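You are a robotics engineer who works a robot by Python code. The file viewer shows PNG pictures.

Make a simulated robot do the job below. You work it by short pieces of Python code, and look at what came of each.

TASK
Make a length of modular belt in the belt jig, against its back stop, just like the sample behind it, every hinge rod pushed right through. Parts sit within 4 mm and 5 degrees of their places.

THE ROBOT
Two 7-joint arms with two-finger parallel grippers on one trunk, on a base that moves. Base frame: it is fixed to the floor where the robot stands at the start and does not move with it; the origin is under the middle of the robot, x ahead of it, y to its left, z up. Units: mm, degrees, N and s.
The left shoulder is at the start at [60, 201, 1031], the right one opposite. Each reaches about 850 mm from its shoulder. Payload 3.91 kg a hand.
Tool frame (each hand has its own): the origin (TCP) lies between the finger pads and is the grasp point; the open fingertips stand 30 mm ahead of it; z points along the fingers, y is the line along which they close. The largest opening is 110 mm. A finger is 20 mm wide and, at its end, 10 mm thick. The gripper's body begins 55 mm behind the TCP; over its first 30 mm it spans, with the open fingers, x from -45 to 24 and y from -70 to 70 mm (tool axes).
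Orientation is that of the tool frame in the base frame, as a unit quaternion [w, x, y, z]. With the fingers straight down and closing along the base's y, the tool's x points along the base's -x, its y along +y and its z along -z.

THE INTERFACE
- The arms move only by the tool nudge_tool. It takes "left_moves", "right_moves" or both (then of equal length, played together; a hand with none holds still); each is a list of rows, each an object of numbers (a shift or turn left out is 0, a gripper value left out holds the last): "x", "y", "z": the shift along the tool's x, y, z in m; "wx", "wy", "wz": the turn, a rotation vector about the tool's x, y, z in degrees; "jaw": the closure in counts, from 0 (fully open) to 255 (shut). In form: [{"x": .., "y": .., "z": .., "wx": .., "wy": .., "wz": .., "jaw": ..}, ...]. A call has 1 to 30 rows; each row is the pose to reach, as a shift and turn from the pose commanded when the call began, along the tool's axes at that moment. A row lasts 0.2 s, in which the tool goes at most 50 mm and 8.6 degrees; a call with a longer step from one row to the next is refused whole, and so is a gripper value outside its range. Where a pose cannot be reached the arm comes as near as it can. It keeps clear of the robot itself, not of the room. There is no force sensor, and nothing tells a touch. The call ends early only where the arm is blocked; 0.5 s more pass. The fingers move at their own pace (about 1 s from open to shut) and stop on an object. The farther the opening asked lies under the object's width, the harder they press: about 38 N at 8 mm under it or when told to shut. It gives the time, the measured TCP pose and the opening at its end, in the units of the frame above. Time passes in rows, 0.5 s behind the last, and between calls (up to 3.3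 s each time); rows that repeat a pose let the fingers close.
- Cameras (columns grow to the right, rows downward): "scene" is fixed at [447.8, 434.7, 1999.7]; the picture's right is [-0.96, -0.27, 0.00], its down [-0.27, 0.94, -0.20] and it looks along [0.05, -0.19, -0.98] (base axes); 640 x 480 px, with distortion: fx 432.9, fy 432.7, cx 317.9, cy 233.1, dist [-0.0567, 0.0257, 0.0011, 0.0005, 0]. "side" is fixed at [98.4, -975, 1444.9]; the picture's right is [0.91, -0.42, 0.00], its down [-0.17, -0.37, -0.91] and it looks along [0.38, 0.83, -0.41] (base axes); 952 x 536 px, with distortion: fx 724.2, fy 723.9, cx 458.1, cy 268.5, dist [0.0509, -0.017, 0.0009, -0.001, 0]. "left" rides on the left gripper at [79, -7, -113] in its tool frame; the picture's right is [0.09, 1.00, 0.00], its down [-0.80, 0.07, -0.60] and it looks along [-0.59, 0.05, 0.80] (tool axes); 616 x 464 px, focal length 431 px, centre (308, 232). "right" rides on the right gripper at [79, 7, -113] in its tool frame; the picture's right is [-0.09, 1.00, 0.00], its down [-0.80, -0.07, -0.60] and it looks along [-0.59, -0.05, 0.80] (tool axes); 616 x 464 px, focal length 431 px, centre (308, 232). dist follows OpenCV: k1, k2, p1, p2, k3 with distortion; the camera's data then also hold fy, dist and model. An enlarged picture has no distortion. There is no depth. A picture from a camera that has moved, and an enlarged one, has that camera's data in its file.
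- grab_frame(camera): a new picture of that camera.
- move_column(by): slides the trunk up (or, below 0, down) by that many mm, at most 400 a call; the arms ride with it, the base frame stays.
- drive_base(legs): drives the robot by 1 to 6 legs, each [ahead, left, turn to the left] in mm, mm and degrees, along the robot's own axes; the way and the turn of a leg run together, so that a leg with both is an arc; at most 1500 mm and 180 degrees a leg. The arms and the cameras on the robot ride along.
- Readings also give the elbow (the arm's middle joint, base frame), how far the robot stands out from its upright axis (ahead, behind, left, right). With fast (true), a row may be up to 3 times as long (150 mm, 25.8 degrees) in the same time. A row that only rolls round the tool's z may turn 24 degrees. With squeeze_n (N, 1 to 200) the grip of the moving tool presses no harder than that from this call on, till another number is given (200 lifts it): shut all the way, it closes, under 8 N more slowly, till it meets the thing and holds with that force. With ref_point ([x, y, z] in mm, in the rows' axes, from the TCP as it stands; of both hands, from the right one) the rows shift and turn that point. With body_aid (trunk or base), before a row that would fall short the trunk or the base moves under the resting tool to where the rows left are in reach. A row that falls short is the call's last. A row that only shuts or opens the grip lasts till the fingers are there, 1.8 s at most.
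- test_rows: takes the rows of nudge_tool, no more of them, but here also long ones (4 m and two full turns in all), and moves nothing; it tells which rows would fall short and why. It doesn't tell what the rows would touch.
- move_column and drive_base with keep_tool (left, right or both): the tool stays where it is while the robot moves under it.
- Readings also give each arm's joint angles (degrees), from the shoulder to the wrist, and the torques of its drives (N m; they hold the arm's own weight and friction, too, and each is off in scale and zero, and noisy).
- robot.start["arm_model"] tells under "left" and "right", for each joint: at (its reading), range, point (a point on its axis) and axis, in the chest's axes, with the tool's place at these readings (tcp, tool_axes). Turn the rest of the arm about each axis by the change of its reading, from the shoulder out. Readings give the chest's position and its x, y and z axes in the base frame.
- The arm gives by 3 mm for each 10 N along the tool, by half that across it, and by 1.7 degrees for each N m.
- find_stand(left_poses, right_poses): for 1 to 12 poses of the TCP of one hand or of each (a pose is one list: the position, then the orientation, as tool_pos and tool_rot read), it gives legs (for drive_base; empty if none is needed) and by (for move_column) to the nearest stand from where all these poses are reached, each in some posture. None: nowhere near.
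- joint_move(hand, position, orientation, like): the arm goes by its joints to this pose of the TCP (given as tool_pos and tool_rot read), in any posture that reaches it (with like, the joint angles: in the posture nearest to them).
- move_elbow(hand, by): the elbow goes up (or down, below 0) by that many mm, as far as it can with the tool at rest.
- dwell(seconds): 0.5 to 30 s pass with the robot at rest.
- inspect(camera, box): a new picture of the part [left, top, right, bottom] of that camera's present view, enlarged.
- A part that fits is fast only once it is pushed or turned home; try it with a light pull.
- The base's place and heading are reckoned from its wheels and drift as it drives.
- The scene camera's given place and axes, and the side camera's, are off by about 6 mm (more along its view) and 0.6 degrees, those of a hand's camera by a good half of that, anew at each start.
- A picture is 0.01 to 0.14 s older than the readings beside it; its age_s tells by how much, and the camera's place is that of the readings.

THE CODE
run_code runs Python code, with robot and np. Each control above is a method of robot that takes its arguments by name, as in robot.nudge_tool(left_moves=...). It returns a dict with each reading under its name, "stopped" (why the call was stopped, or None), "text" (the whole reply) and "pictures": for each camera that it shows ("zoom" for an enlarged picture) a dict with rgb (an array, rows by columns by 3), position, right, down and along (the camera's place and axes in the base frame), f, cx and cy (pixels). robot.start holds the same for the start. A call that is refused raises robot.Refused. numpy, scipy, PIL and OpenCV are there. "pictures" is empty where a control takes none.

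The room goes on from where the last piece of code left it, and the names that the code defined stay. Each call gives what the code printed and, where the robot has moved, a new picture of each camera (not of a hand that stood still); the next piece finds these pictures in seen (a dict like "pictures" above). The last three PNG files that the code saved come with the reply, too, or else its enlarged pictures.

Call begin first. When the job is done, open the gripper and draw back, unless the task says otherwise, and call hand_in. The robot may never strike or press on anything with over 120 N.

Request:
begin()

```text
The code runs in /workdir/runs/start0.
time: 0.0
left_tool_pos: [373.7, 242.7, 1150.9]
left_tool_rot: [-0.001, 0.0, 1.0, 0.0]
left_gripper_width: 109.9
left_joint angles: [-10.0, 1.5, 3.2, 91.7, -19.6, 91.5, 13.5]
left_joint torques: [-2.6, -5.08, 2.0, -5.84, 0.02, -0.06, 0.01]
left_elbow: [68.4, 315.4, 1346.4]
right_tool_pos: [364.8, -92.3, 1174.6]
right_tool_rot: [-0.001, 0.0, 1.0, 0.0]
right_gripper_width: 110.0
right_joint angles: [-26.9, 11.6, 11.2, 85.8, -18.0, 95.3, 38.4]
right_joint torques: [-3.22, -10.21, 2.3, -4.77, 0.04, -0.01, 0.0]
right_elbow: [122.9, -285.7, 1352.2]
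trunk travel left (down, up): [-475.0, 115.0]
robot x, y, heading: [1.8, -1.2, -0.3]
stands out: [419.0, 287.0, 385.0, 363.0]
chest position: [1.3, -0.6, 1029.9]
chest axes: [[1.0, 0.0, -0.0012], [0.0, 1.0, -0.0003], [0.0012, 0.0003, 1.0]]
at 0 s; pictures: scene, right, left, side
```

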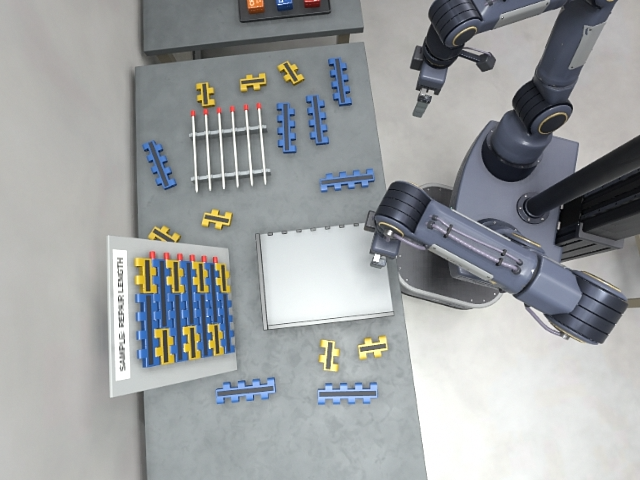

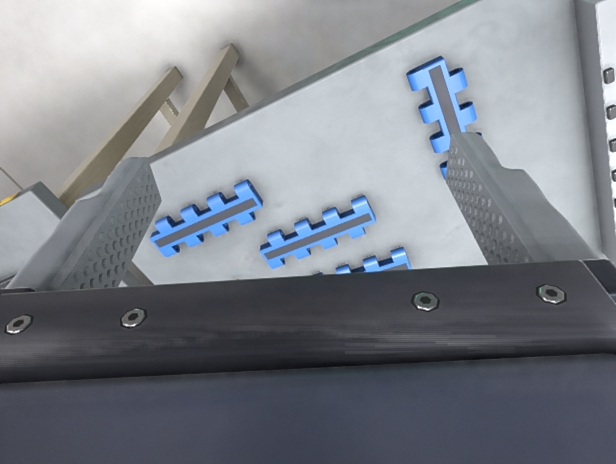

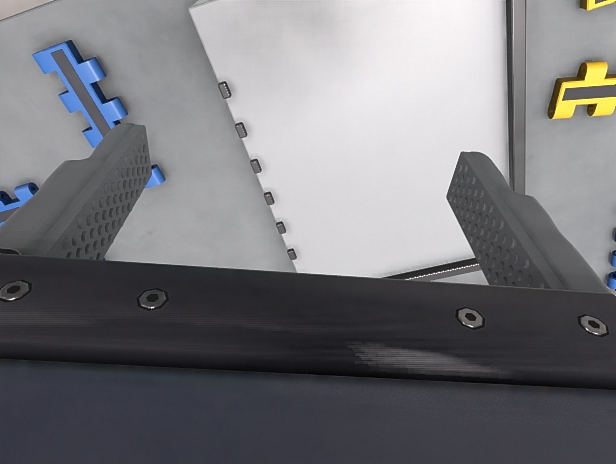

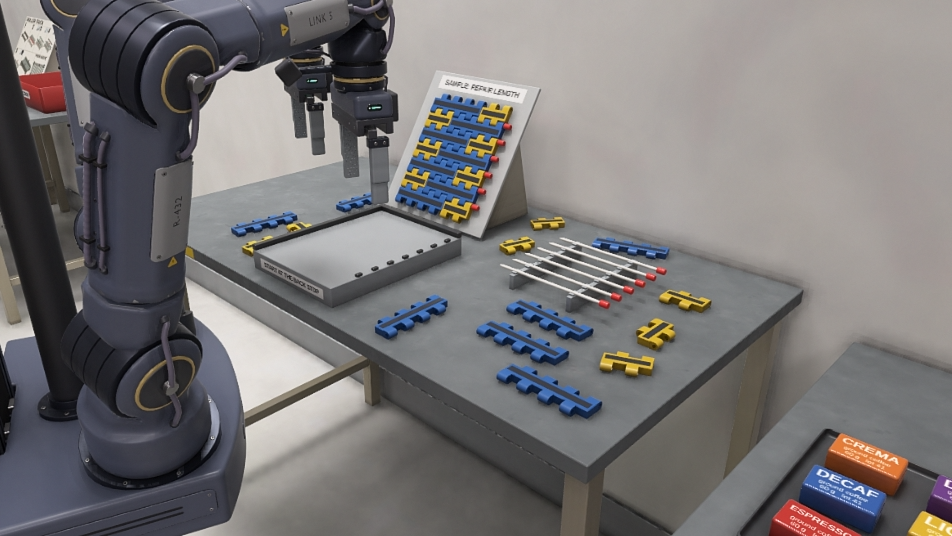

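```python
from PIL import Image
print(robot.start.keys())
print(robot.start['arm_model'])
for k,v in robot.start['pictures'].items(): print(k,{a:b for a,b in v.items() if a!='rgb'})
r=robot.inspect(camera='scene',box=[100,225,260,405]); Image.fromarray(r['pictures']['zoom']['rgb']).save('a.png'); print(r['text'])
r=robot.inspect(camera='side',box=[380,60,560,240]); Image.fromarray(r['pictures']['zoom']['rgb']).save('b.png')
r=robot.inspect(camera='side',box=[240,190,480,320]); Image.fromarray(r['pictures']['zoom']['rgb']).save('c.png')
```

```text
dict_keys(['stopped', 'text', 'time', 'left_tool_pos', 'left_tool_rot', 'left_gripper_width', 'left_joint angles', 'left_joint torques', 'left_elbow', 'right_tool_pos', 'right_tool_rot', 'right_gripper_width', 'right_joint angles', 'right_joint torques', 'right_elbow', 'trunk travel left (down, up)', 'robot x, y, heading', 'stands out', 'chest position', 'chest axes', 'pictures', 'arm_model'])
{'left': {'at': [-9.98, 1.52, 3.24, 91.67, -19.6, 91.48, 13.51], 'range': [[-129.0, 129.0], [-84.0, 118.0], [-147.0, 147.0], [2.0, 152.0], [-164.0, 164.0], [-115.0, 115.0], [-172.0, 172.0]], 'point': [[58.9, 146.0, -150.8], [58.8, 201.1, 0.4], [61.3, 235.4, 95.7], [67.2, 315.4, 318.3], [164.2, 292.1, 321.0], [370.4, 242.5, 326.8], [370.5, 242.6, 256.8]], 'axis': [[-0.0011, 0.3426, 0.9395], [0.1737, 0.9253, -0.3372], [-0.0249, -0.3382, -0.9408], [0.229, 0.9141, -0.3347], [-0.972, 0.2335, -0.0271], [0.2336, 0.9723, 0.0007], [-0.0015, -0.0004, 1.0]], 'slides': [False, False, False, False, False, False, False], 'tcp': [370.7, 242.6, 121.8], 'tool_axes': [[-1.0, 0.0, -0.0015], [0.0, 1.0, 0.0004], [0.0015, 0.0004, -1.0]]}, 'right': {'at': [-26.89, 11.57, 11.15, 85.83, -17.97, 95.29, 38.37], 'range': [[-129.0, 129.0], [-84.0, 118.0], [-147.0, 147.0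], [2.0, 152.0], [-164.0, 164.0], [-115.0, 115.0], [-172.0, 172.0]], 'point': [[58.9, -146.5, -150.9], [58.8, -201.7, 0.2], [76.8, -227.2, 96.7], [118.8, -286.5, 321.9], [196.8, -224.9, 331.2], [362.4, -93.7, 351.1], [362.5, -93.7, 281.1]], 'axis': [[0.0011, 0.3432, -0.9393], [-0.4527, 0.8377, 0.3055], [0.1778, -0.251, 0.9515], [-0.6131, 0.7281, 0.3066], [0.7806, 0.618, 0.0936], [-0.6206, 0.7841, -0.0005], [0.0014, 0.0004, -1.0]], 'slides': [False, False, False, False, False, False, False], 'tcp': [362.7, -93.7, 146.1], 'tool_axes': [[-1.0, 0.0002, -0.0014], [0.0002, 1.0, 0.0004], [0.0014, 0.0004, -1.0]]}}
scene {'position': array([ 447.8,  434.7, 1999.7]), 'right': array([-0.9626, -0.2709,  0.    ]), 'down': array([-0.2656,  0.944 , -0.1958]), 'along': array([ 0.053 , -0.1884, -0.9807]), 'f': 432.9, 'cx': 317.9, 'cy': 233.1, 'fy': 432.7, 'dist': array([-0.0567,  0.0257,  0.0011,  0.0005,  0.    ]), 'model': 'radial', 'age_s': 0.026}
right {'position': array([ 287.4,  -85.2, 1288.7]), 'right': array([8.710e-02, 9.962e-01, 2.000e-04]), 'down': array([ 0.8008, -0.0701,  0.5949]), 'along': array([ 0.5926, -0.0517, -0.8038]), 'f': 431.3, 'cx': 308.0, 'cy': 232.0, 'age_s': 0.05}
left {'position': array([ 294.5,  236.1, 1265.4]), 'right': array([-8.720e-02,  9.962e-01, -3.000e-04]), 'down': array([0.8006, 0.0703, 0.595 ]), 'along': array([ 0.5927,  0.0517, -0.8037]), 'f': 431.3, 'cx': 308.0, 'cy': 232.0, 'age_s': 0.044}
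side {'position': array([  98.4, -975. , 1444.9]), 'right': array([ 0.9097, -0.4153,  0.    ]), 'down': array([-0.1708, -0.3741, -0.9115]), 'along': array([ 0.3785,  0.8292, -0.4112]), 'f': 724.2, 'cx': 458.1, 'cy': 268.5, 'fy': 723.9, 'dist': array([ 0.0509, -0.017 ,  0.0009, -0.001 ,  0.    ]), 'model': 'radial', 'age_s': 0.024}
2.62 times; it has an f, cx and cy of its own
at 0 s; pictures: a.png, b.png, c.png
```

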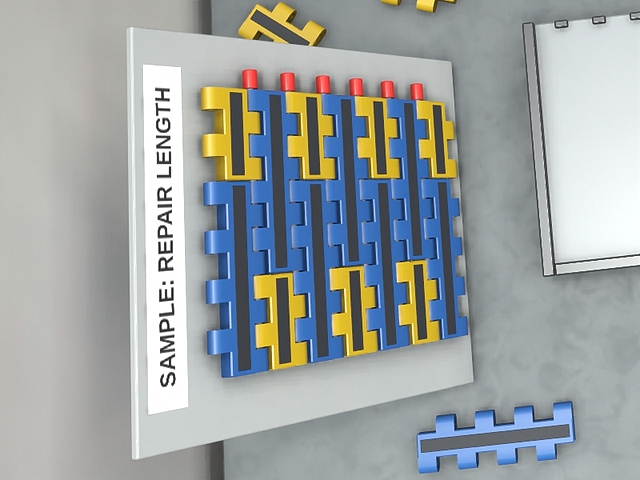

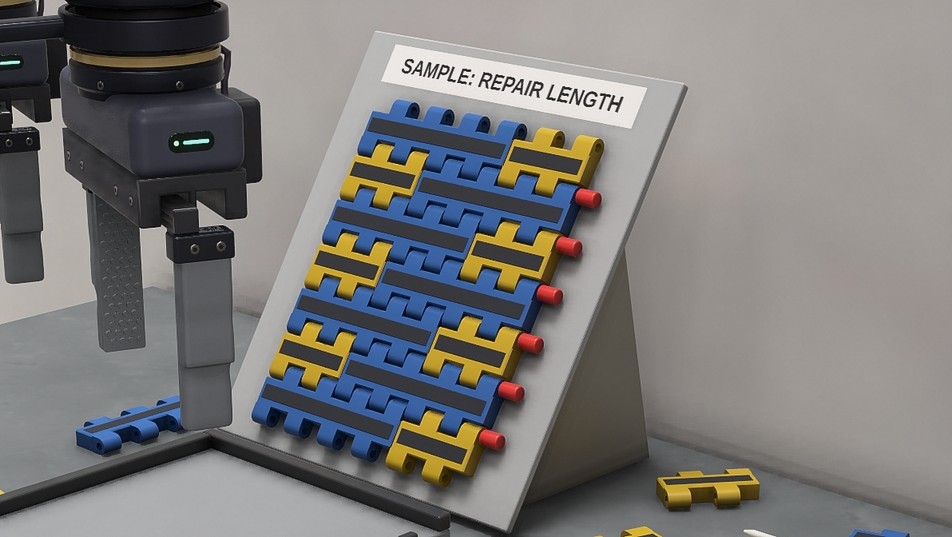

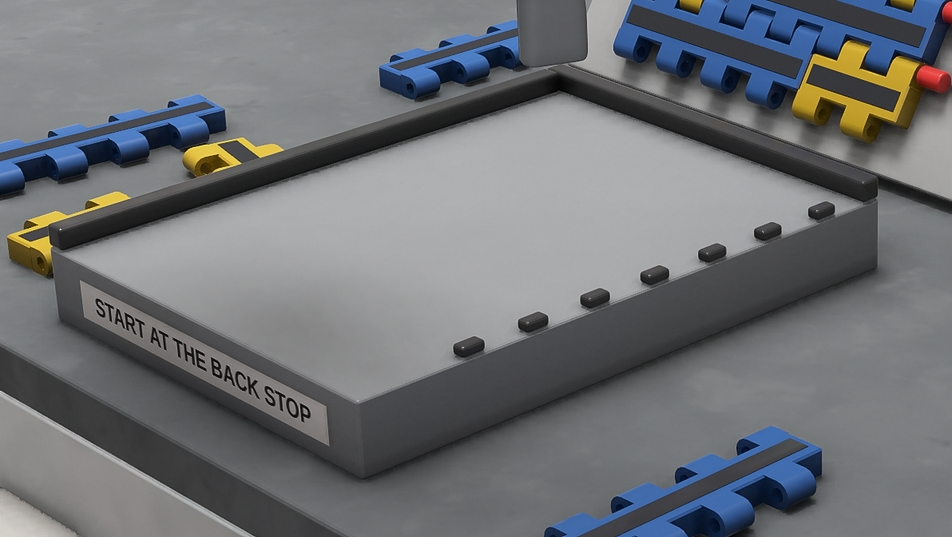

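```python
def zoom(cam,box,name):
    r=robot.inspect(camera=cam,box=box); p=r['pictures']['zoom']; Image.fromarray(p['rgb']).save(name); return p
Z1=zoom('scene',[130,40,390,235],'a.png')
Z2=zoom('scene',[200,210,440,420],'b.png')
Z3=zoom('side',[460,200,730,430],'c.png')
print({a:b for a,b in Z1.items() if a!='rgb'})
```

```text
{'position': array([ 447.8,  434.7, 1999.7]), 'right': array([-0.9626, -0.2709,  0.    ]), 'down': array([-0.2656,  0.944 , -0.1958]), 'along': array([ 0.053 , -0.1884, -0.9807]), 'f': 1042.8, 'cx': 463.1, 'cy': 475.4, 'age_s': 0.026}
at 0 s; pictures: a.png, b.png, c.png
```

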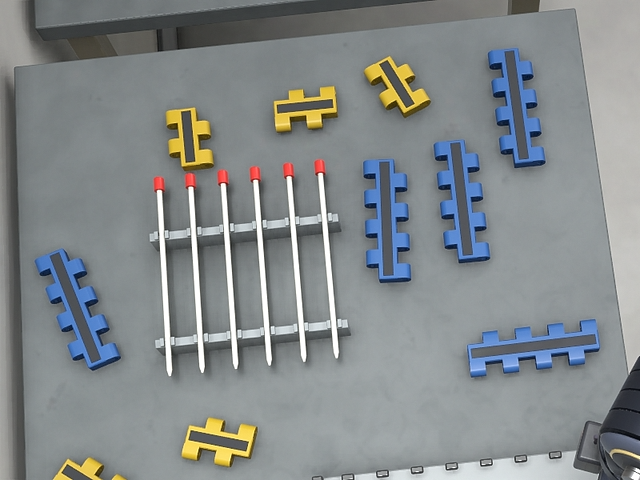

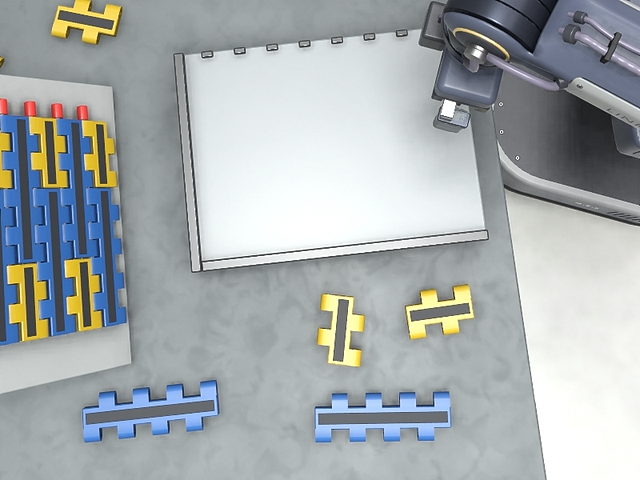

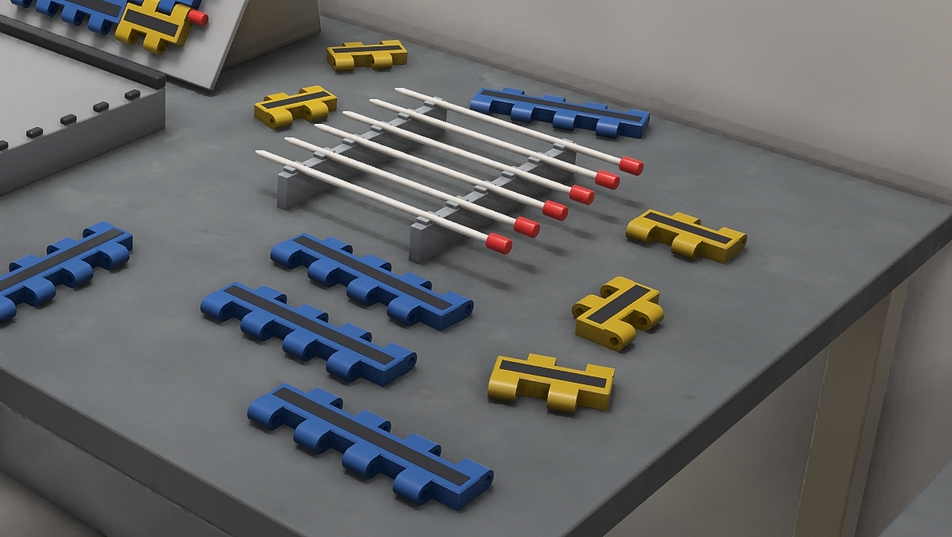

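```python
import cv2
from scipy.spatial.transform import Rotation as Rot
np.set_printoptions(precision=2,suppress=True,linewidth=160)
def ray(p,u,v):
    if 'dist' in p and p.get('dist') is not None:
        K=np.array([[p['f'],0,p['cx']],[0,p.get('fy',p['f']),p['cy']],[0,0,1.]])
        x,y=cv2.undistortPoints(np.array([[[u,v]]],float),K,np.array(p['dist'],float))[0,0]
    else:
        x=(u-p['cx'])/p['f']; y=(v-p['cy'])/p['f']
    d=np.array(p['right'])*x+np.array(p['down'])*y+np.array(p['along'])
    return np.array(p['position'],float),d/np.linalg.norm(d)
def onz(p,u,v,z):
    o,d=ray(p,u,v); return o+d*(z-o[2])/d[2]
def tri(obs):
    A=np.zeros((3,3));b=np.zeros(3);rs=[]
    for p,u,v in obs:
        o,d=ray(p,u,v);M=np.eye(3)-np.outer(d,d);A+=M;b+=M@o;rs.append((o,M))
    X=np.linalg.solve(A,b)
    return X,np.array([np.linalg.norm(M@(X-o)) for o,M in rs])
def proj(p,X):
    X=np.atleast_2d(X)-np.array(p['position'])
    x=X@np.array(p['right']);y=X@np.array(p['down']);z=X@np.array(p['along'])
    x=x/z;y=y/z
    if p.get('dist') is not None:
        k1,k2,p1,p2,k3=p['dist'];r2=x*x+y*y;s=1+k1*r2+k2*r2**2+k3*r2**3
        x,y=x*s+2*p1*x*y+p2*(r2+2*x*x),y*s+p1*(r2+2*y*y)+2*p2*x*y
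    return np.stack([p['f']*x+p['cx'],p.get('fy',p['f'])*y+p['cy']],1)
Z4=zoom('side',[240,190,480,320],'c.png')
S=robot.start['pictures']
print('table corners')
print(tri([(Z1,576,9),(S['side'],586,467)]))
print(tri([(Z1,15,67),(S['side'],803,289)]))
print('rod heads')
print(tri([(Z1,320,166),(Z3,499,243)]))
print(tri([(Z1,159,183),(Z3,631,166)]))
print('rod tips')
print(tri([(Z1,337,359),(Z3,256,152)]))
print(tri([(Z1,169,376),(Z3,395,89)]))
print('jig')
print(tri([(Z2,207,53),(Z4,821,206)]))
print(tri([(Z2,402,32),(Z4,468,343)]))
print(tri([(Z2,487,234),(Z4,56,225)]))
print(tri([(Z2,196,266),(Z4,562,68)]))
print(tri([(Z2,180,53),(Z4,870,178)]))
```

```text
table corners
(array([ 536.77, -388.19,  853.2 ]), array([2.45, 2.45]))
(array([1179.34, -130.94,  851.16]), array([6.19, 6.19]))
rod heads
(array([769.6 , -87.35, 887.78]), array([3.95, 3.95]))
(array([943.22, -17.89, 886.48]), array([4.63, 4.63]))
rod tips
(array([683.97, 129.62, 887.36]), array([5.5, 5.5]))
(array([857.78, 198.64, 887.39]), array([5.62, 5.62]))
jig
(array([630.98, 256.37, 902.34]), array([5.02, 5.02]))
(array([421.73, 172.83, 902.51]), array([4.18, 4.18]))
(array([275.47, 369.  , 912.08]), array([4.46, 4.46]))
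(array([573.29, 487.06, 910.67]), array([6.09, 6.09]))
(array([660.7 , 265.24, 908.96]), array([6.3, 6.3]))
at 0 s; pictures: c.png
```

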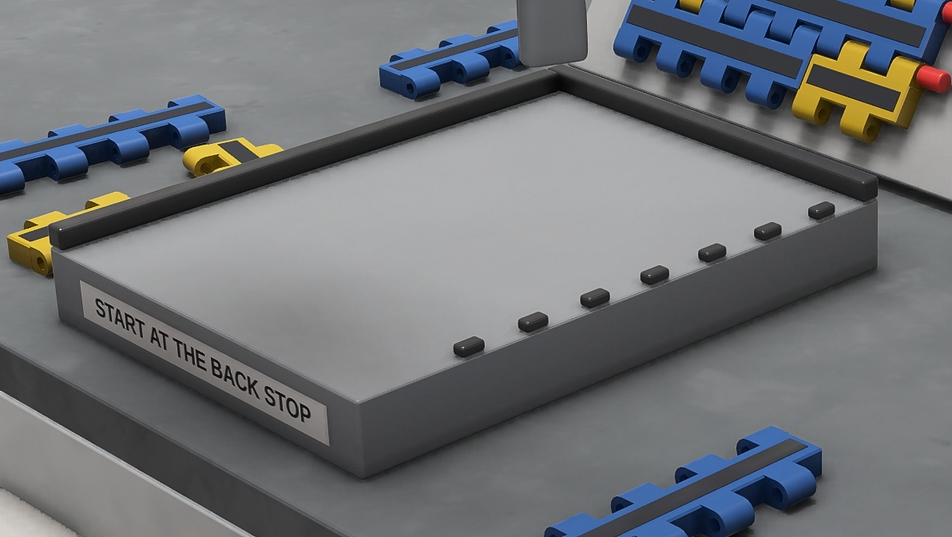

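```python
th=np.radians(21.7); e1=np.array([np.cos(th),np.sin(th),0]); e2=np.array([-np.sin(th),np.cos(th),0])
def ab(X): return np.array([X@e1,X@e2,X[2]])
sc=S['scene']
for n,(u,v) in dict(B1=(160,165),B2=(287,127),B3=(317,120),B4=(340,82),B5=(348,180),B6=(245,391),B7=(347,393),Y1=(205,94),Y2=(253,81),Y3=(290,72),Y4=(217,218),Y5=(163,236),Y6=(329,355),Y7=(373,347)).items():
    X=onz(sc,u,v,868); print(n,X,ab(X))
for n,(u,v,z) in dict(tc1=(364,42,853),tc2=(135,67,853),edge=(425,479,853),s1=(229,248,870),s2=(237,372,870),trunk1=(489,121,860),trunk2=(455,190,860),trunk3=(452,210,860),base1=(420,187,250),base2=(400,260,250),base3=(470,308,250)).items():
    X=onz(sc,u,v,z); print(n,X,ab(X))
Z5=zoom('scene',[380,90,640,330],'a.png')
Z6=zoom('side',[0,260,480,536],'b.png')
print(tri([(sc,108,235),(S['side'],541,87)]),tri([(sc,110,397),(S['side'],437,70)]))
```

```text
B1 [983.72 150.13 868.  ] [ 969.52 -224.23  868.  ]
B2 [675.31 -52.58 868.  ] [ 608.01 -298.55  868.  ]
B3 [599.77 -95.93 868.  ] [ 521.8 -310.9  868. ]
B4 [ 568.24 -228.82  868.  ] [ 443.36 -422.71  868.  ]
B5 [469.84  52.26 868.  ] [ 455.87 -125.16  868.  ]
B6 [575.55 654.75 868.  ] [776.85 395.54 868.  ]
B7 [328.73 589.74 868.  ] [523.49 426.4  868.  ]
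Y1 [932.78 -88.23 868.  ] [ 834.05 -426.87  868.  ]
Y2 [ 811.57 -164.34  868.  ] [ 693.29 -452.76  868.  ]
Y3 [ 716.56 -220.8   868.  ] [ 584.14 -470.1   868.  ]
Y4 [781.87 250.91 868.  ] [819.24 -55.96 868.  ]
Y5 [906.79 337.32 868.  ] [967.25 -21.87 868.  ]
Y6 [396.66 512.8  868.  ] [558.15 329.8  868.  ]
Y7 [294.19 463.62 868.  ] [444.76 321.99 868.  ]
tc1 [ 535.28 -386.52  853.  ] [ 354.43 -557.04  853.  ]
tc2 [1171.99 -124.68  853.  ] [1042.83 -549.18  853.  ]
edge [ 88.76 737.43 853.  ] [355.13 652.35 853.  ]
s1 [724.72 320.21 870.  ] [791.76  29.55 870.  ]
s2 [608.38 616.05 870.  ] [793.05 347.45 870.  ]
trunk1 [ 126.25 -233.    860.  ] [  31.15 -263.16  860.  ]
trunk2 [178.64  -3.36 860.  ] [164.74 -69.17 860.  ]
trunk3 [174.77  54.66 860.  ] [182.6  -13.83 860.  ]
base1 [ 180.86 -209.83  250.  ] [  90.46 -261.84  250.  ]
base2 [189.78 115.54 250.  ] [219.05  37.18 250.  ]
base3 [-127.99  228.14  250.  ] [-34.57 259.29 250.  ]
(array([ 907.08,  387.19, 1156.62]), array([8.19, 8.19])) (array([ 789.92,  677.69, 1159.7 ]), array([6.8, 6.8]))
at 0 s; pictures: a.png, b.png
```

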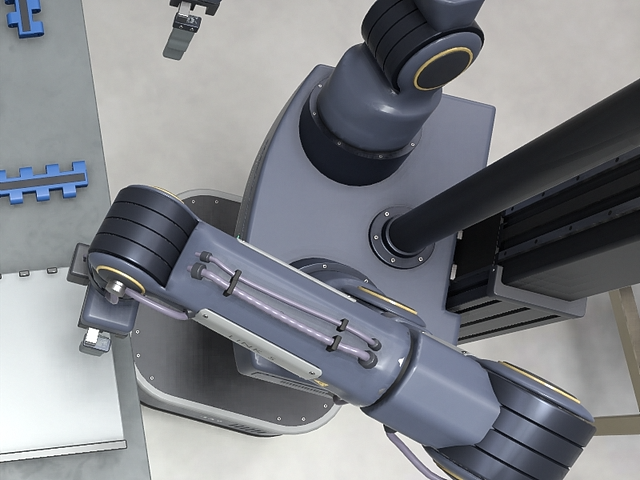

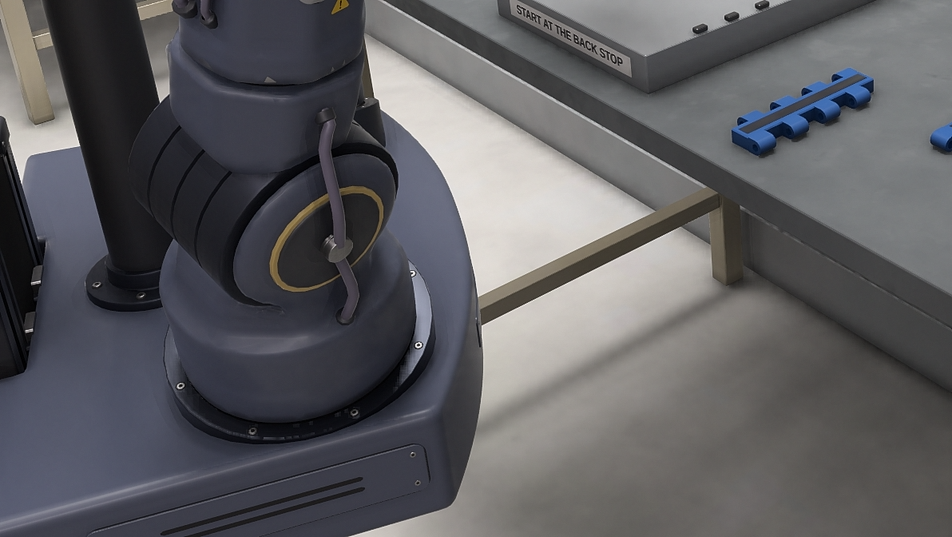

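```python
import time,datetime
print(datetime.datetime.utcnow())
print('trunk', tri([(Z5,319,66),(Z6,466,398)]), tri([(Z5,494,107),(Z6,0,470)]))
for u,v in [(319,66),(280,110),(262,145),(246,190),(238,235),(232,300),(236,370)]:
    print((u,v),onz(Z5,u,v,850),onz(Z5,u,v,800))
AM=robot.start['arm_model']
def fk(hand,q):
    m=AM[hand]; R=np.eye(3); t=np.zeros(3); pts=[]
    for i in range(7):
        p=np.array(m['point'][i]); pts.append(R@p+t)
        Ri=Rot.from_rotvec(np.array(m['axis'][i])/np.linalg.norm(m['axis'][i])*np.radians(q[i]-m['at'][i])).as_matrix()
        t=t+R@(p-Ri@p); R=R@Ri
    return R@np.array(m['tcp'])+t, R@np.array(m['tool_axes']).T, np.array(pts)
for h in ['left','right']:
    P=np.array(AM[h]['point']); print(h,np.linalg.norm(P[3]-P[1]),np.linalg.norm(P[5]-P[3]),np.linalg.norm(np.array(AM[h]['tcp'])-P[5]))
from scipy.optimize import least_squares
def ik(hand,pos,R,q0=None,margin=3):
    m=AM[hand]; lo=np.array(m['range'])[:,0]+margin; hi=np.array(m['range'])[:,1]-margin
    q0=np.clip(np.array(m['at'] if q0 is None else q0,float),lo+.01,hi-.01)
    def f(q):
        p,Rq,_=fk(hand,q)
        return np.r_[p-pos,Rot.from_matrix(Rq@R.T).as_rotvec()*300,(q-q0)*0.003]
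    s=least_squares(f,q0,bounds=(lo,hi),max_nfev=60)
    return s.x,np.linalg.norm(s.fun[:6])
def q2R(q): return Rot.from_quat([q[1],q[2],q[3],q[0]]).as_matrix()
def R2q(R):
    q=Rot.from_matrix(R).as_quat(); return [float(q[3]),float(q[0]),float(q[1]),float(q[2])]
r=robot.dwell(seconds=0.5); print(r['text']); print(repr(r['left_tool_pos']),repr(r['left_tool_rot']))
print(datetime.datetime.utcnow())
```

```text
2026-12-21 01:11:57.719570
trunk (array([ 136.68, -227.3 ,  874.24]), array([12.38, 12.38])) (array([-104.91, -215.21,  899.61]), array([8.76, 8.76]))
(319, 66) [ 117.15 -240.35  850.  ] [ 102.77 -269.7   800.  ]
(280, 110) [ 158.28 -157.36  850.  ] [ 145.69 -183.11  800.  ]
(262, 145) [172.33 -97.7  850.  ] [ 160.35 -120.86  800.  ]
(246, 190) [180.24 -25.24 850.  ] [168.61 -45.25 800.  ]
(238, 235) [177.14  42.6  850.  ] [165.37  25.55 800.  ]
(232, 300) [165.37 135.96 850.  ] [153.08 122.97 800.  ]
(236, 370) [139.35 229.49 850.  ] [125.93 220.56 800.  ]
left 337.9281876375512 311.9565674897709 205.00024390229393
right 338.056104811021 312.0343570826777 205.00021951207762
time: 0.5
left_tool_pos: [373.9, 242.8, 1151.2]
left_tool_rot: [-0.001, 0.0, 1.0, 0.0]
left_gripper_width: 109.9
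left_joint angles: [-10.0, 1.6, 3.2, 91.5, -19.6, 91.6, 13.5]
left_joint torques: [-2.6, -5.03, 2.02, -5.91, 0.02, -0.05, 0.01]
left_elbow: [68.4, 315.4, 1346.4]
right_tool_pos: [365.1, -92.3, 1175.1]
right_tool_rot: [-0.001, 0.0, 1.0, 0.0]
right_gripper_width: 110.0
right_joint angles: [-26.9, 11.6, 11.2, 85.7, -18.0, 95.4, 38.4]
right_joint torques: [-3.35, -9.8, 2.32, -4.68, 0.06, -0.02, 0.0]
right_elbow: [118.6, -286.4, 1353.3]
trunk travel left (down, up): [-475.0, 115.0]
robot x, y, heading: [1.8, -1.2, -0.3]
stands out: [419.0, 287.0, 385.0, 363.0]
chest position: [1.4, -0.6, 1029.9]
chest axes: [[1.0, 0.0, -0.0012], [0.0, 1.0, -0.0003], [0.0012, 0.0003, 1.0]]
[373.9, 242.8, 1151.2] [-0.001, 0.0, 1.0, 0.0]
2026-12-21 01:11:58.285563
at 1 s; pictures: scene, side
```

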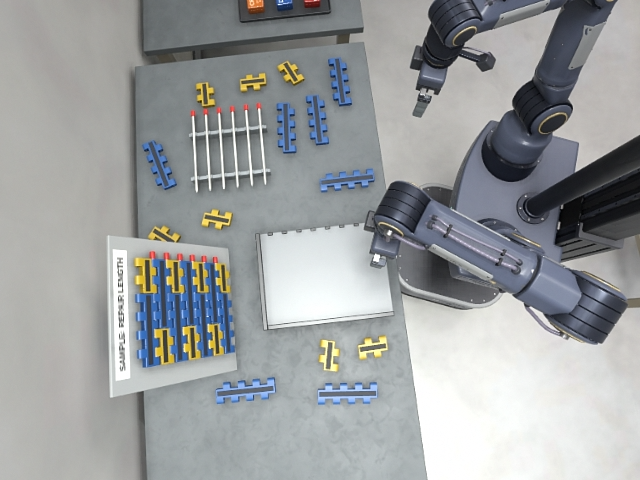

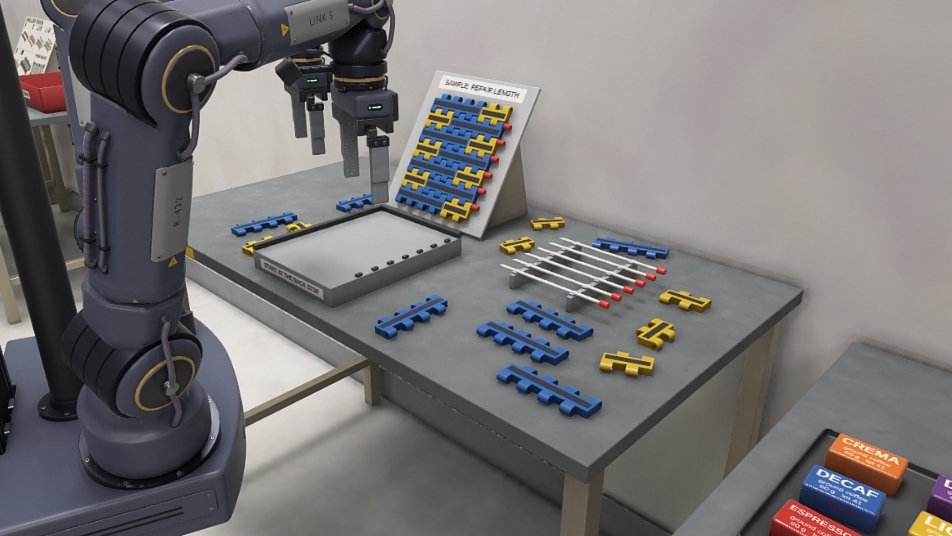

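```python
r=robot.drive_base(legs=[[0,0,34],[112,0,0]]); print(r['text'])
Z5=zoom('scene',[340,100,600,330],'a.png')
```

```text
time: 3.9
left_tool_pos: [256.5, 479.6, 1151.1]
left_tool_rot: [0.0, -0.303, 0.953, 0.0]
left_gripper_width: 109.9
left_joint angles: [-10.0, 1.6, 3.2, 91.6, -19.6, 91.6, 13.5]
left_joint torques: [-2.57, -5.08, 2.02, -5.77, 0.02, -0.11, 0.01]
left_elbow: [-34.5, 363.1, 1348.2]
right_tool_pos: [444.5, 199.5, 1176.8]
right_tool_rot: [-0.001, -0.301, 0.954, 0.0]
right_gripper_width: 110.0
right_joint angles: [-26.9, 11.6, 11.1, 85.8, -18.0, 95.3, 38.4]
right_joint torques: [-3.39, -10.09, 2.28, -4.56, 0.04, -0.06, 0.0]
right_elbow: [356.6, -100.2, 1353.0]
trunk travel left (down, up): [-475.0, 115.0]
robot x, y, heading: [94.4, 64.8, 35.2]
stands out: [419.0, 287.0, 385.0, 363.0]
chest position: [91.4, 65.0, 1031.9]
chest axes: [[0.8167, 0.5771, -0.001], [-0.5771, 0.8167, -0.0003], [0.0007, 0.0008, 1.0]]
at 4 s; pictures: scene, right, left, side, a.png
```

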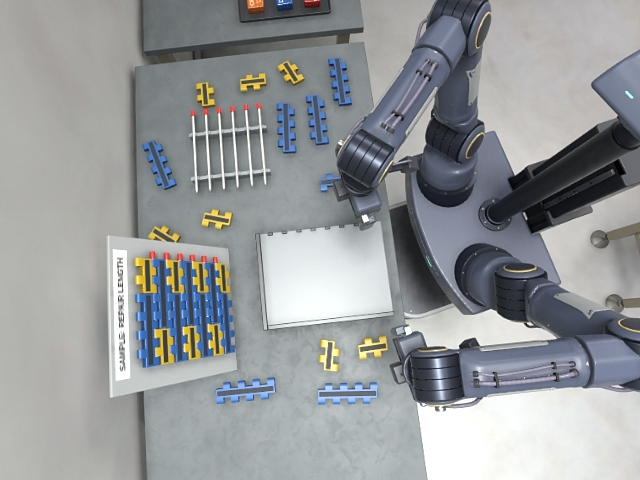

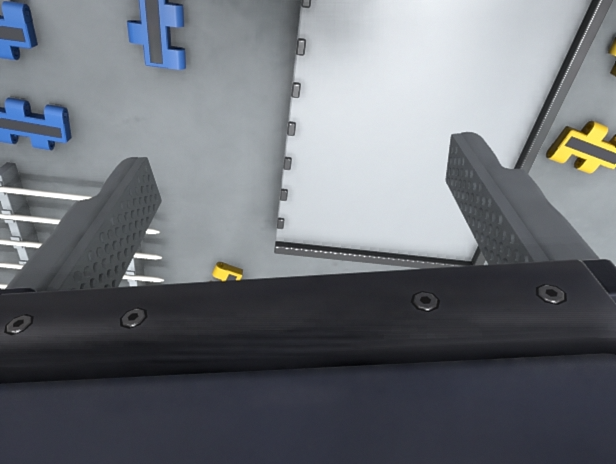

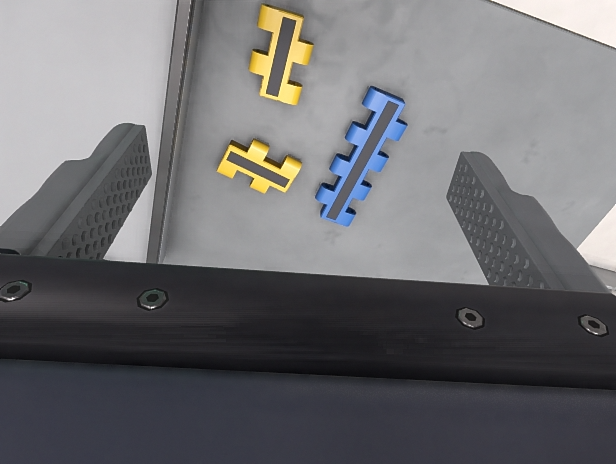

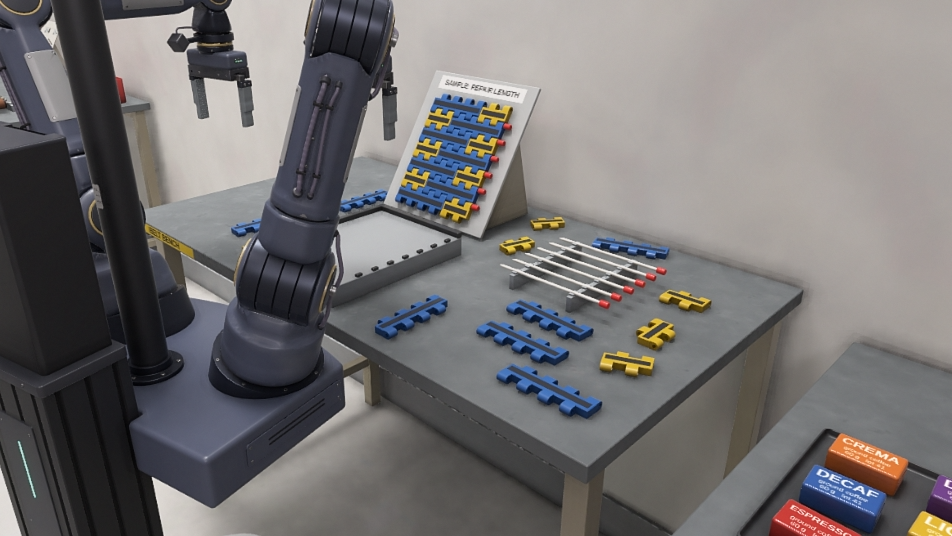

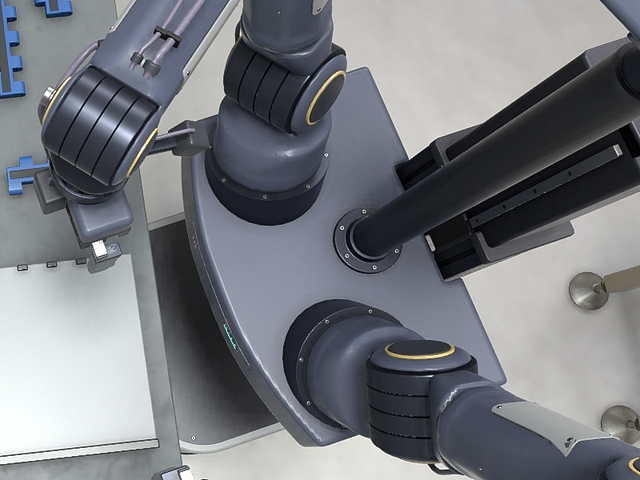

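```python
r=robot.drive_base(legs=[[28,0,0]]); print(r['text'])
Za=zoom('scene',[195,360,301,440],'a.png')
Zb=zoom('left',[200,0,440,240],'b.png')
Zc=zoom('side',[480,340,640,430],'c.png')
```

```text
time: 6.8
left_tool_pos: [266.2, 487.1, 1150.3]
left_tool_rot: [0.0, -0.303, 0.953, 0.0]
left_gripper_width: 109.9
left_joint angles: [-10.0, 1.6, 3.2, 91.7, -19.6, 91.4, 13.5]
left_joint torques: [-2.8, -5.44, 2.13, -5.59, 0.03, 0.01, 0.03]
left_elbow: [-23.2, 366.5, 1348.9]
right_tool_pos: [453.7, 205.4, 1173.8]
right_tool_rot: [-0.001, -0.301, 0.954, 0.0]
right_gripper_width: 110.0
right_joint angles: [-26.8, 11.6, 11.1, 85.9, -18.0, 95.2, 38.3]
right_joint torques: [-3.62, -10.78, 2.62, -4.45, 0.05, 0.04, 0.08]
right_elbow: [363.7, -93.3, 1351.5]
trunk travel left (down, up): [-475.0, 115.0]
robot x, y, heading: [101.0, 66.6, 35.1]
stands out: [419.0, 287.0, 385.0, 363.0]
chest position: [101.9, 71.8, 1030.3]
chest axes: [[0.8166, 0.5771, -0.0015], [-0.5771, 0.8166, -0.0003], [0.001, 0.0011, 1.0]]
stopped in leg 1: the robot was blocked; the commanded pose is now the measured one
at 7 s; pictures: scene, right, left, side, a.png, b.png, c.png
```

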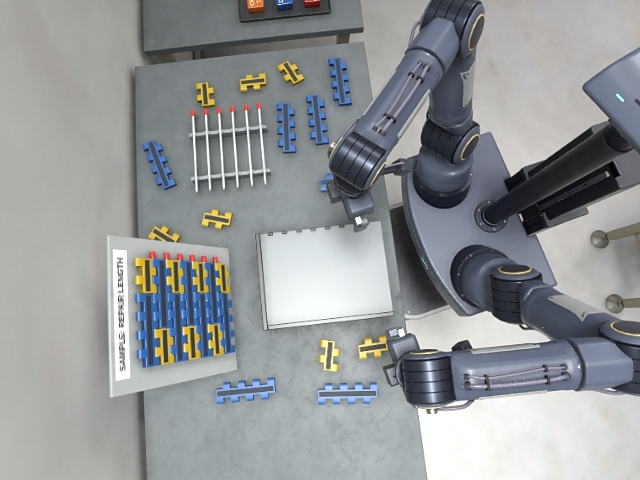

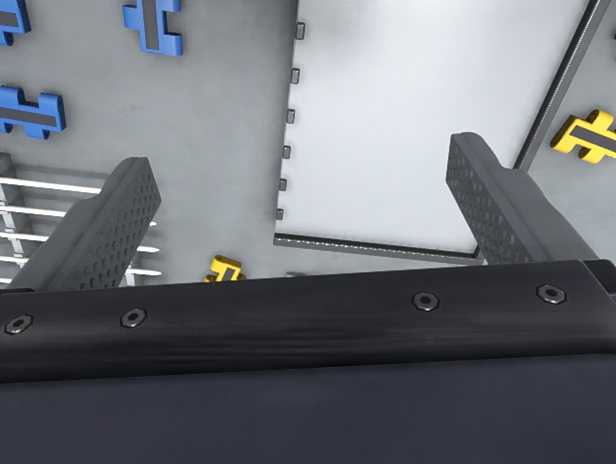

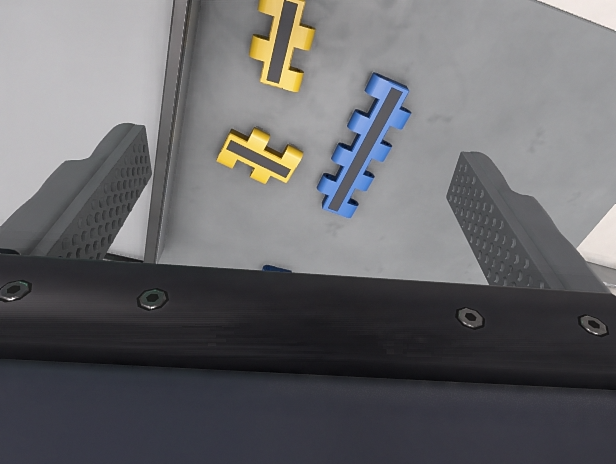

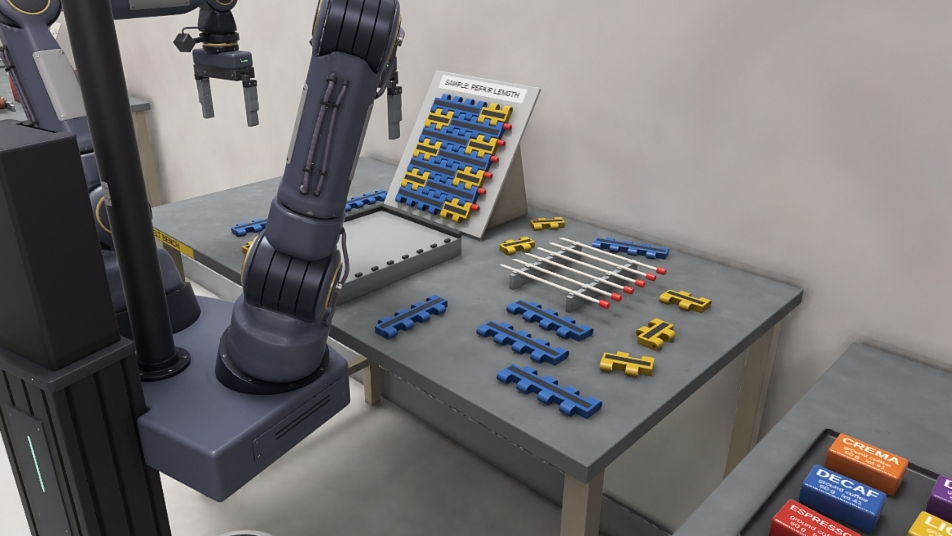

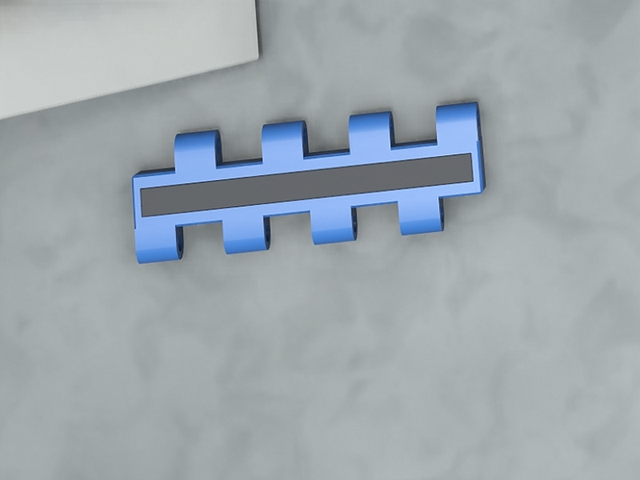

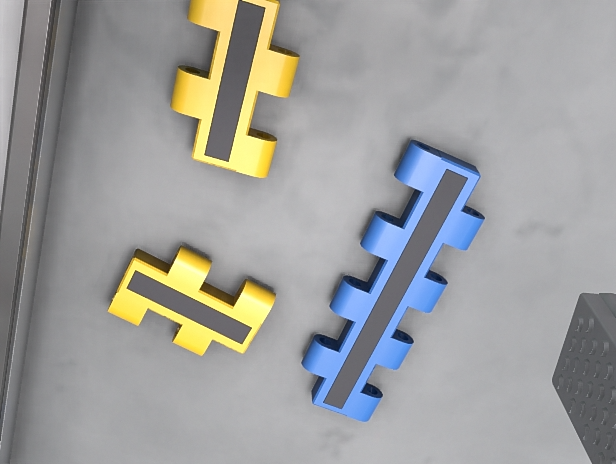

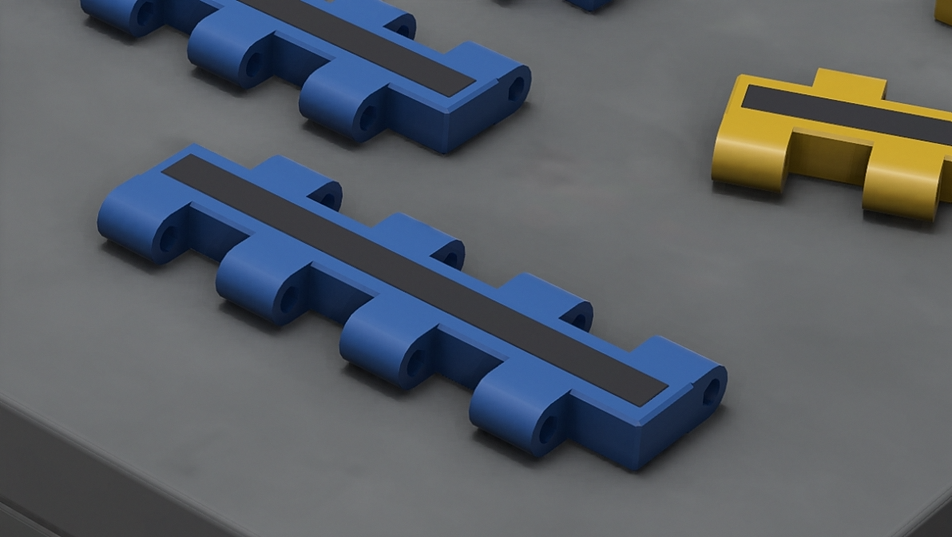

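```python
from scipy import ndimage as ndi
r=robot.dwell(seconds=1.0); print(r['text']); LAST=r
def chroma(rgb):
    a=rgb.astype(np.float32); return a[...,2]-a[...,0]   # blue +, yellow -
def colmask(rgb):
    hsv=cv2.cvtColor(np.ascontiguousarray(rgb),cv2.COLOR_RGB2HSV); H,Sa,V=[hsv[...,i].astype(int) for i in range(3)]
    return (H>98)&(H<120)&(Sa>85)&(V>60),(H>15)&(H<35)&(Sa>85)&(V>80)
def samp(img,pts): return ndi.map_coordinates(img,[pts[...,1],pts[...,0]],order=1,mode='nearest')
def edge_pts(img,p0,p1,nrm,w,n,t0=.15,t1=.85):
    ts=np.linspace(t0,t1,n); base=p0+(p1-p0)*ts[:,None]; s=np.arange(-w,w+.01,.25)
    prof=samp(img,base[:,None,:]+s[None,:,None]*nrm)
    g=ndi.gaussian_filter1d(prof,3,axis=1,order=1,mode='nearest'); out=[]
    for i in range(n):
        k=np.argmax(g[i])
        if 2<k<len(s)-3 and g[i,k]>0.8:
            a=max(0,k-5);b=min(len(s),k+6); ww=np.clip(g[i,a:b]-0.5*g[i,k],0,None)
            out.append(base[i]+nrm*(s[a:b]@ww/ww.sum()))
    return np.array(out)
def fitline(P):
    for it in range(3):
        c=P.mean(0); d=np.linalg.svd(P-c)[2][0]; n=np.array([-d[1],d[0]]); e=np.abs((P-c)@n)
        k=e<max(0.3,2.5*np.median(e))
        if k.sum()>=3: P=P[k]
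    return n,n@c
def refine_quad(img,Q,w=3):
    for it in range(2):
        L=[];c=Q.mean(0)
        for i in range(4):
            p0,p1=Q[i],Q[(i+1)%4]; d=(p1-p0); ln=np.linalg.norm(d); d=d/ln; n=np.array([-d[1],d[0]])
            if n@(p0-c)<0:n=-n
            P=edge_pts(img,p0,p1,n,w,int(max(6,min(60,ln/1.5))),*( (.2,.8) if ln<50 else (.05,.95)))
            if len(P)<4: return None
            L.append(fitline(P))
        Q=np.array([np.linalg.solve(np.array([L[i-1][0],L[i][0]]),[L[i-1][1],L[i][1]]) for i in range(4)])
    return Q
def stripes(p,minarea=120):
    rgb=p['rgb']; out=[]; ch=chroma(rgb)
    for col,m,sg in zip('BY',colmask(rgb),(1,-1)):
        m=ndi.binary_closing(m,iterations=1)
        holes=ndi.binary_fill_holes(m)&~m; lab,n=ndi.label(holes)
        for i in range(1,n+1):
            mm=(lab==i)
            A=mm.sum()
            if A<minarea: continue
            cn=max(cv2.findContours(mm.astype(np.uint8),cv2.RETR_EXTERNAL,cv2.CHAIN_APPROX_NONE)[0],key=len)
            hull=cv2.convexHull(cn); Q=None
            if cv2.contourArea(cn)<0.8*cv2.contourArea(hull): continue
            for eps in np.arange(1,12,.5):
                ap=cv2.approxPolyDP(hull,eps,True)
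                if len(ap)==4: Q=ap[:,0,:].astype(float);break
                if len(ap)<4: break
            if Q is None: Q=cv2.boxPoints(cv2.minAreaRect(cn)).astype(float)
            try: Q=refine_quad(sg*ch,Q)
            except Exception: Q=None
            if Q is None: continue
            if abs(cv2.contourArea(Q.astype(np.float32))/A-1)>0.5: continue
            out.append((col,Q))
    return out
def quadpose(p,Q,z):
    X=np.array([onz(p,u,v,z) for u,v in Q]); c=X.mean(0)
    d0=(X[1]-X[0]+X[2]-X[3])/2; d1=(X[2]-X[1]+X[3]-X[0])/2
    if np.linalg.norm(d0)<np.linalg.norm(d1): d0,d1=d1,d0
    return c,np.degrees(np.arctan2(d0[1],d0[0]))%180,np.linalg.norm(d0),np.linalg.norm(d1)
for p in [Za,Zb,Zc,Z1,Z2,Z3,seen['left']]:
    print('--')
    for col,Q in stripes(p):
        c,an,L,W=quadpose(p,Q,869); print(col,c,ab(c),round(an,2),round(L,2),round(W,2))
```

```text
time: 7.8
left_tool_pos: [266.2, 487.0, 1150.2]
left_tool_rot: [0.0, -0.303, 0.953, 0.0]
left_gripper_width: 109.9
left_joint angles: [-10.0, 1.7, 3.2, 91.7, -19.6, 91.4, 13.5]
left_joint torques: [-2.72, -5.67, 2.08, -5.62, 0.03, -0.01, 0.04]
left_elbow: [-24.3, 367.5, 1344.8]
right_tool_pos: [453.7, 205.5, 1173.7]
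right_tool_rot: [-0.001, -0.301, 0.954, 0.0]
right_gripper_width: 110.0
right_joint angles: [-26.8, 11.6, 11.1, 85.9, -18.0, 95.2, 38.2]
right_joint torques: [-3.63, -11.09, 2.42, -4.43, 0.07, 0.03, 0.05]
right_elbow: [363.7, -93.3, 1351.5]
trunk travel left (down, up): [-475.0, 115.0]
robot x, y, heading: [100.9, 66.5, 35.1]
stands out: [420.0, 287.0, 385.0, 363.0]
chest position: [101.6, 71.6, 1030.3]
chest axes: [[0.8166, 0.5772, -0.0013], [-0.5772, 0.8166, -0.0003], [0.0009, 0.001, 1.0]]
--
B [574.69 654.43 869.  ] [775.93 395.56 869.  ] 21.59 141.45 11.66
--
B [319.42 601.45 869.  ] [519.17 440.73 869.  ] 17.67 142.19 11.51
Y [390.07 525.45 869.  ] [556.71 343.98 869.  ] 100.96 66.76 11.3
--
B [ 576.2  -235.46  869.  ] [ 448.31 -431.83  869.  ] 111.38 143.27 11.86
--
B [ 570.26 -233.28  869.  ] [ 443.59 -427.6   869.  ] 112.22 141.26 11.5
B [600.63 -99.63 869.  ] [ 521.23 -314.66  869.  ] 111.75 141.35 11.54
B [678.14 -52.39 869.  ] [ 610.71 -299.42  869.  ] 108.47 141.24 11.48
B [473.05  51.71 869.  ] [ 458.65 -126.86  869.  ] 22.69 141.66 11.48
Y [ 715.02 -220.71  869.  ] [ 582.74 -469.45  869.  ] 135.65 65.93 11.46
Y [ 811.89 -163.16  869.  ] [ 694.02 -451.79  869.  ] 22.04 66.15 11.37
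Y [933.17 -88.03 869.  ] [ 834.49 -426.83  869.  ] 113.46 65.78 11.36
Y [782.12 253.07 869.  ] [820.27 -54.05 869.  ] 4.41 65.97 11.43
--
B [787.66 460.59 869.  ] [902.14 136.72 869.  ] 111.99 159.4 10.09
B [727.75 443.01 869.  ] [839.98 142.54 869.  ] 112.0 149.77 8.83
B [671.48 506.66 869.  ] [811.23 222.47 869.  ] 111.95 145.51 8.22
B [726.11 527.69 869.  ] [869.77 221.82 869.  ] 111.9 154.73 9.37
Y [782.19 253.02 869.  ] [820.31 -54.12 869.  ] 4.32 65.84 11.39
Y [772.15 413.46 869.  ] [870.3   98.66 869.  ] 112.02 72.53 9.43
Y [714.81 399.11 869.  ] [811.73 106.53 869.  ] 112.05 68.18 8.31
Y [684.08 551.45 869.  ] [839.5  259.43 869.  ] 112.04 75.17 13.35
Y [740.27 578.25 869.  ] [901.61 263.56 869.  ] 112.0 74.97 10.03
--
B [686.7  -54.45 869.  ] [ 617.9 -304.5  869. ] 107.57 143.04 11.56
B [ 608.3  -101.23  869.  ] [ 527.76 -318.97  869.  ] 110.89 143.02 11.59
B [ 576.14 -235.41  869.  ] [ 448.27 -431.75  869.  ] 111.41 142.89 11.66
Y [762.53 497.61 869.  ] [892.48 180.4  869.  ] 110.92 71.56 34.48
Y [942.81 -93.94 869.  ] [ 841.26 -435.88  869.  ] 112.59 67.27 11.25
Y [ 819.2  -167.95  869.  ] [ 699.05 -458.94  869.  ] 21.3 66.1 11.67
Y [ 721.33 -224.65  869.  ] [ 587.15 -475.44  869.  ] 134.8 67.17 11.64
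--
B [319.17 601.   869.  ] [518.77 440.4  869.  ] 17.63 141.56 11.26
Y [390.   525.01 869.  ] [556.48 343.61 869.  ] 101.01 66.37 11.15
at 8 s; pictures: scene, side
```

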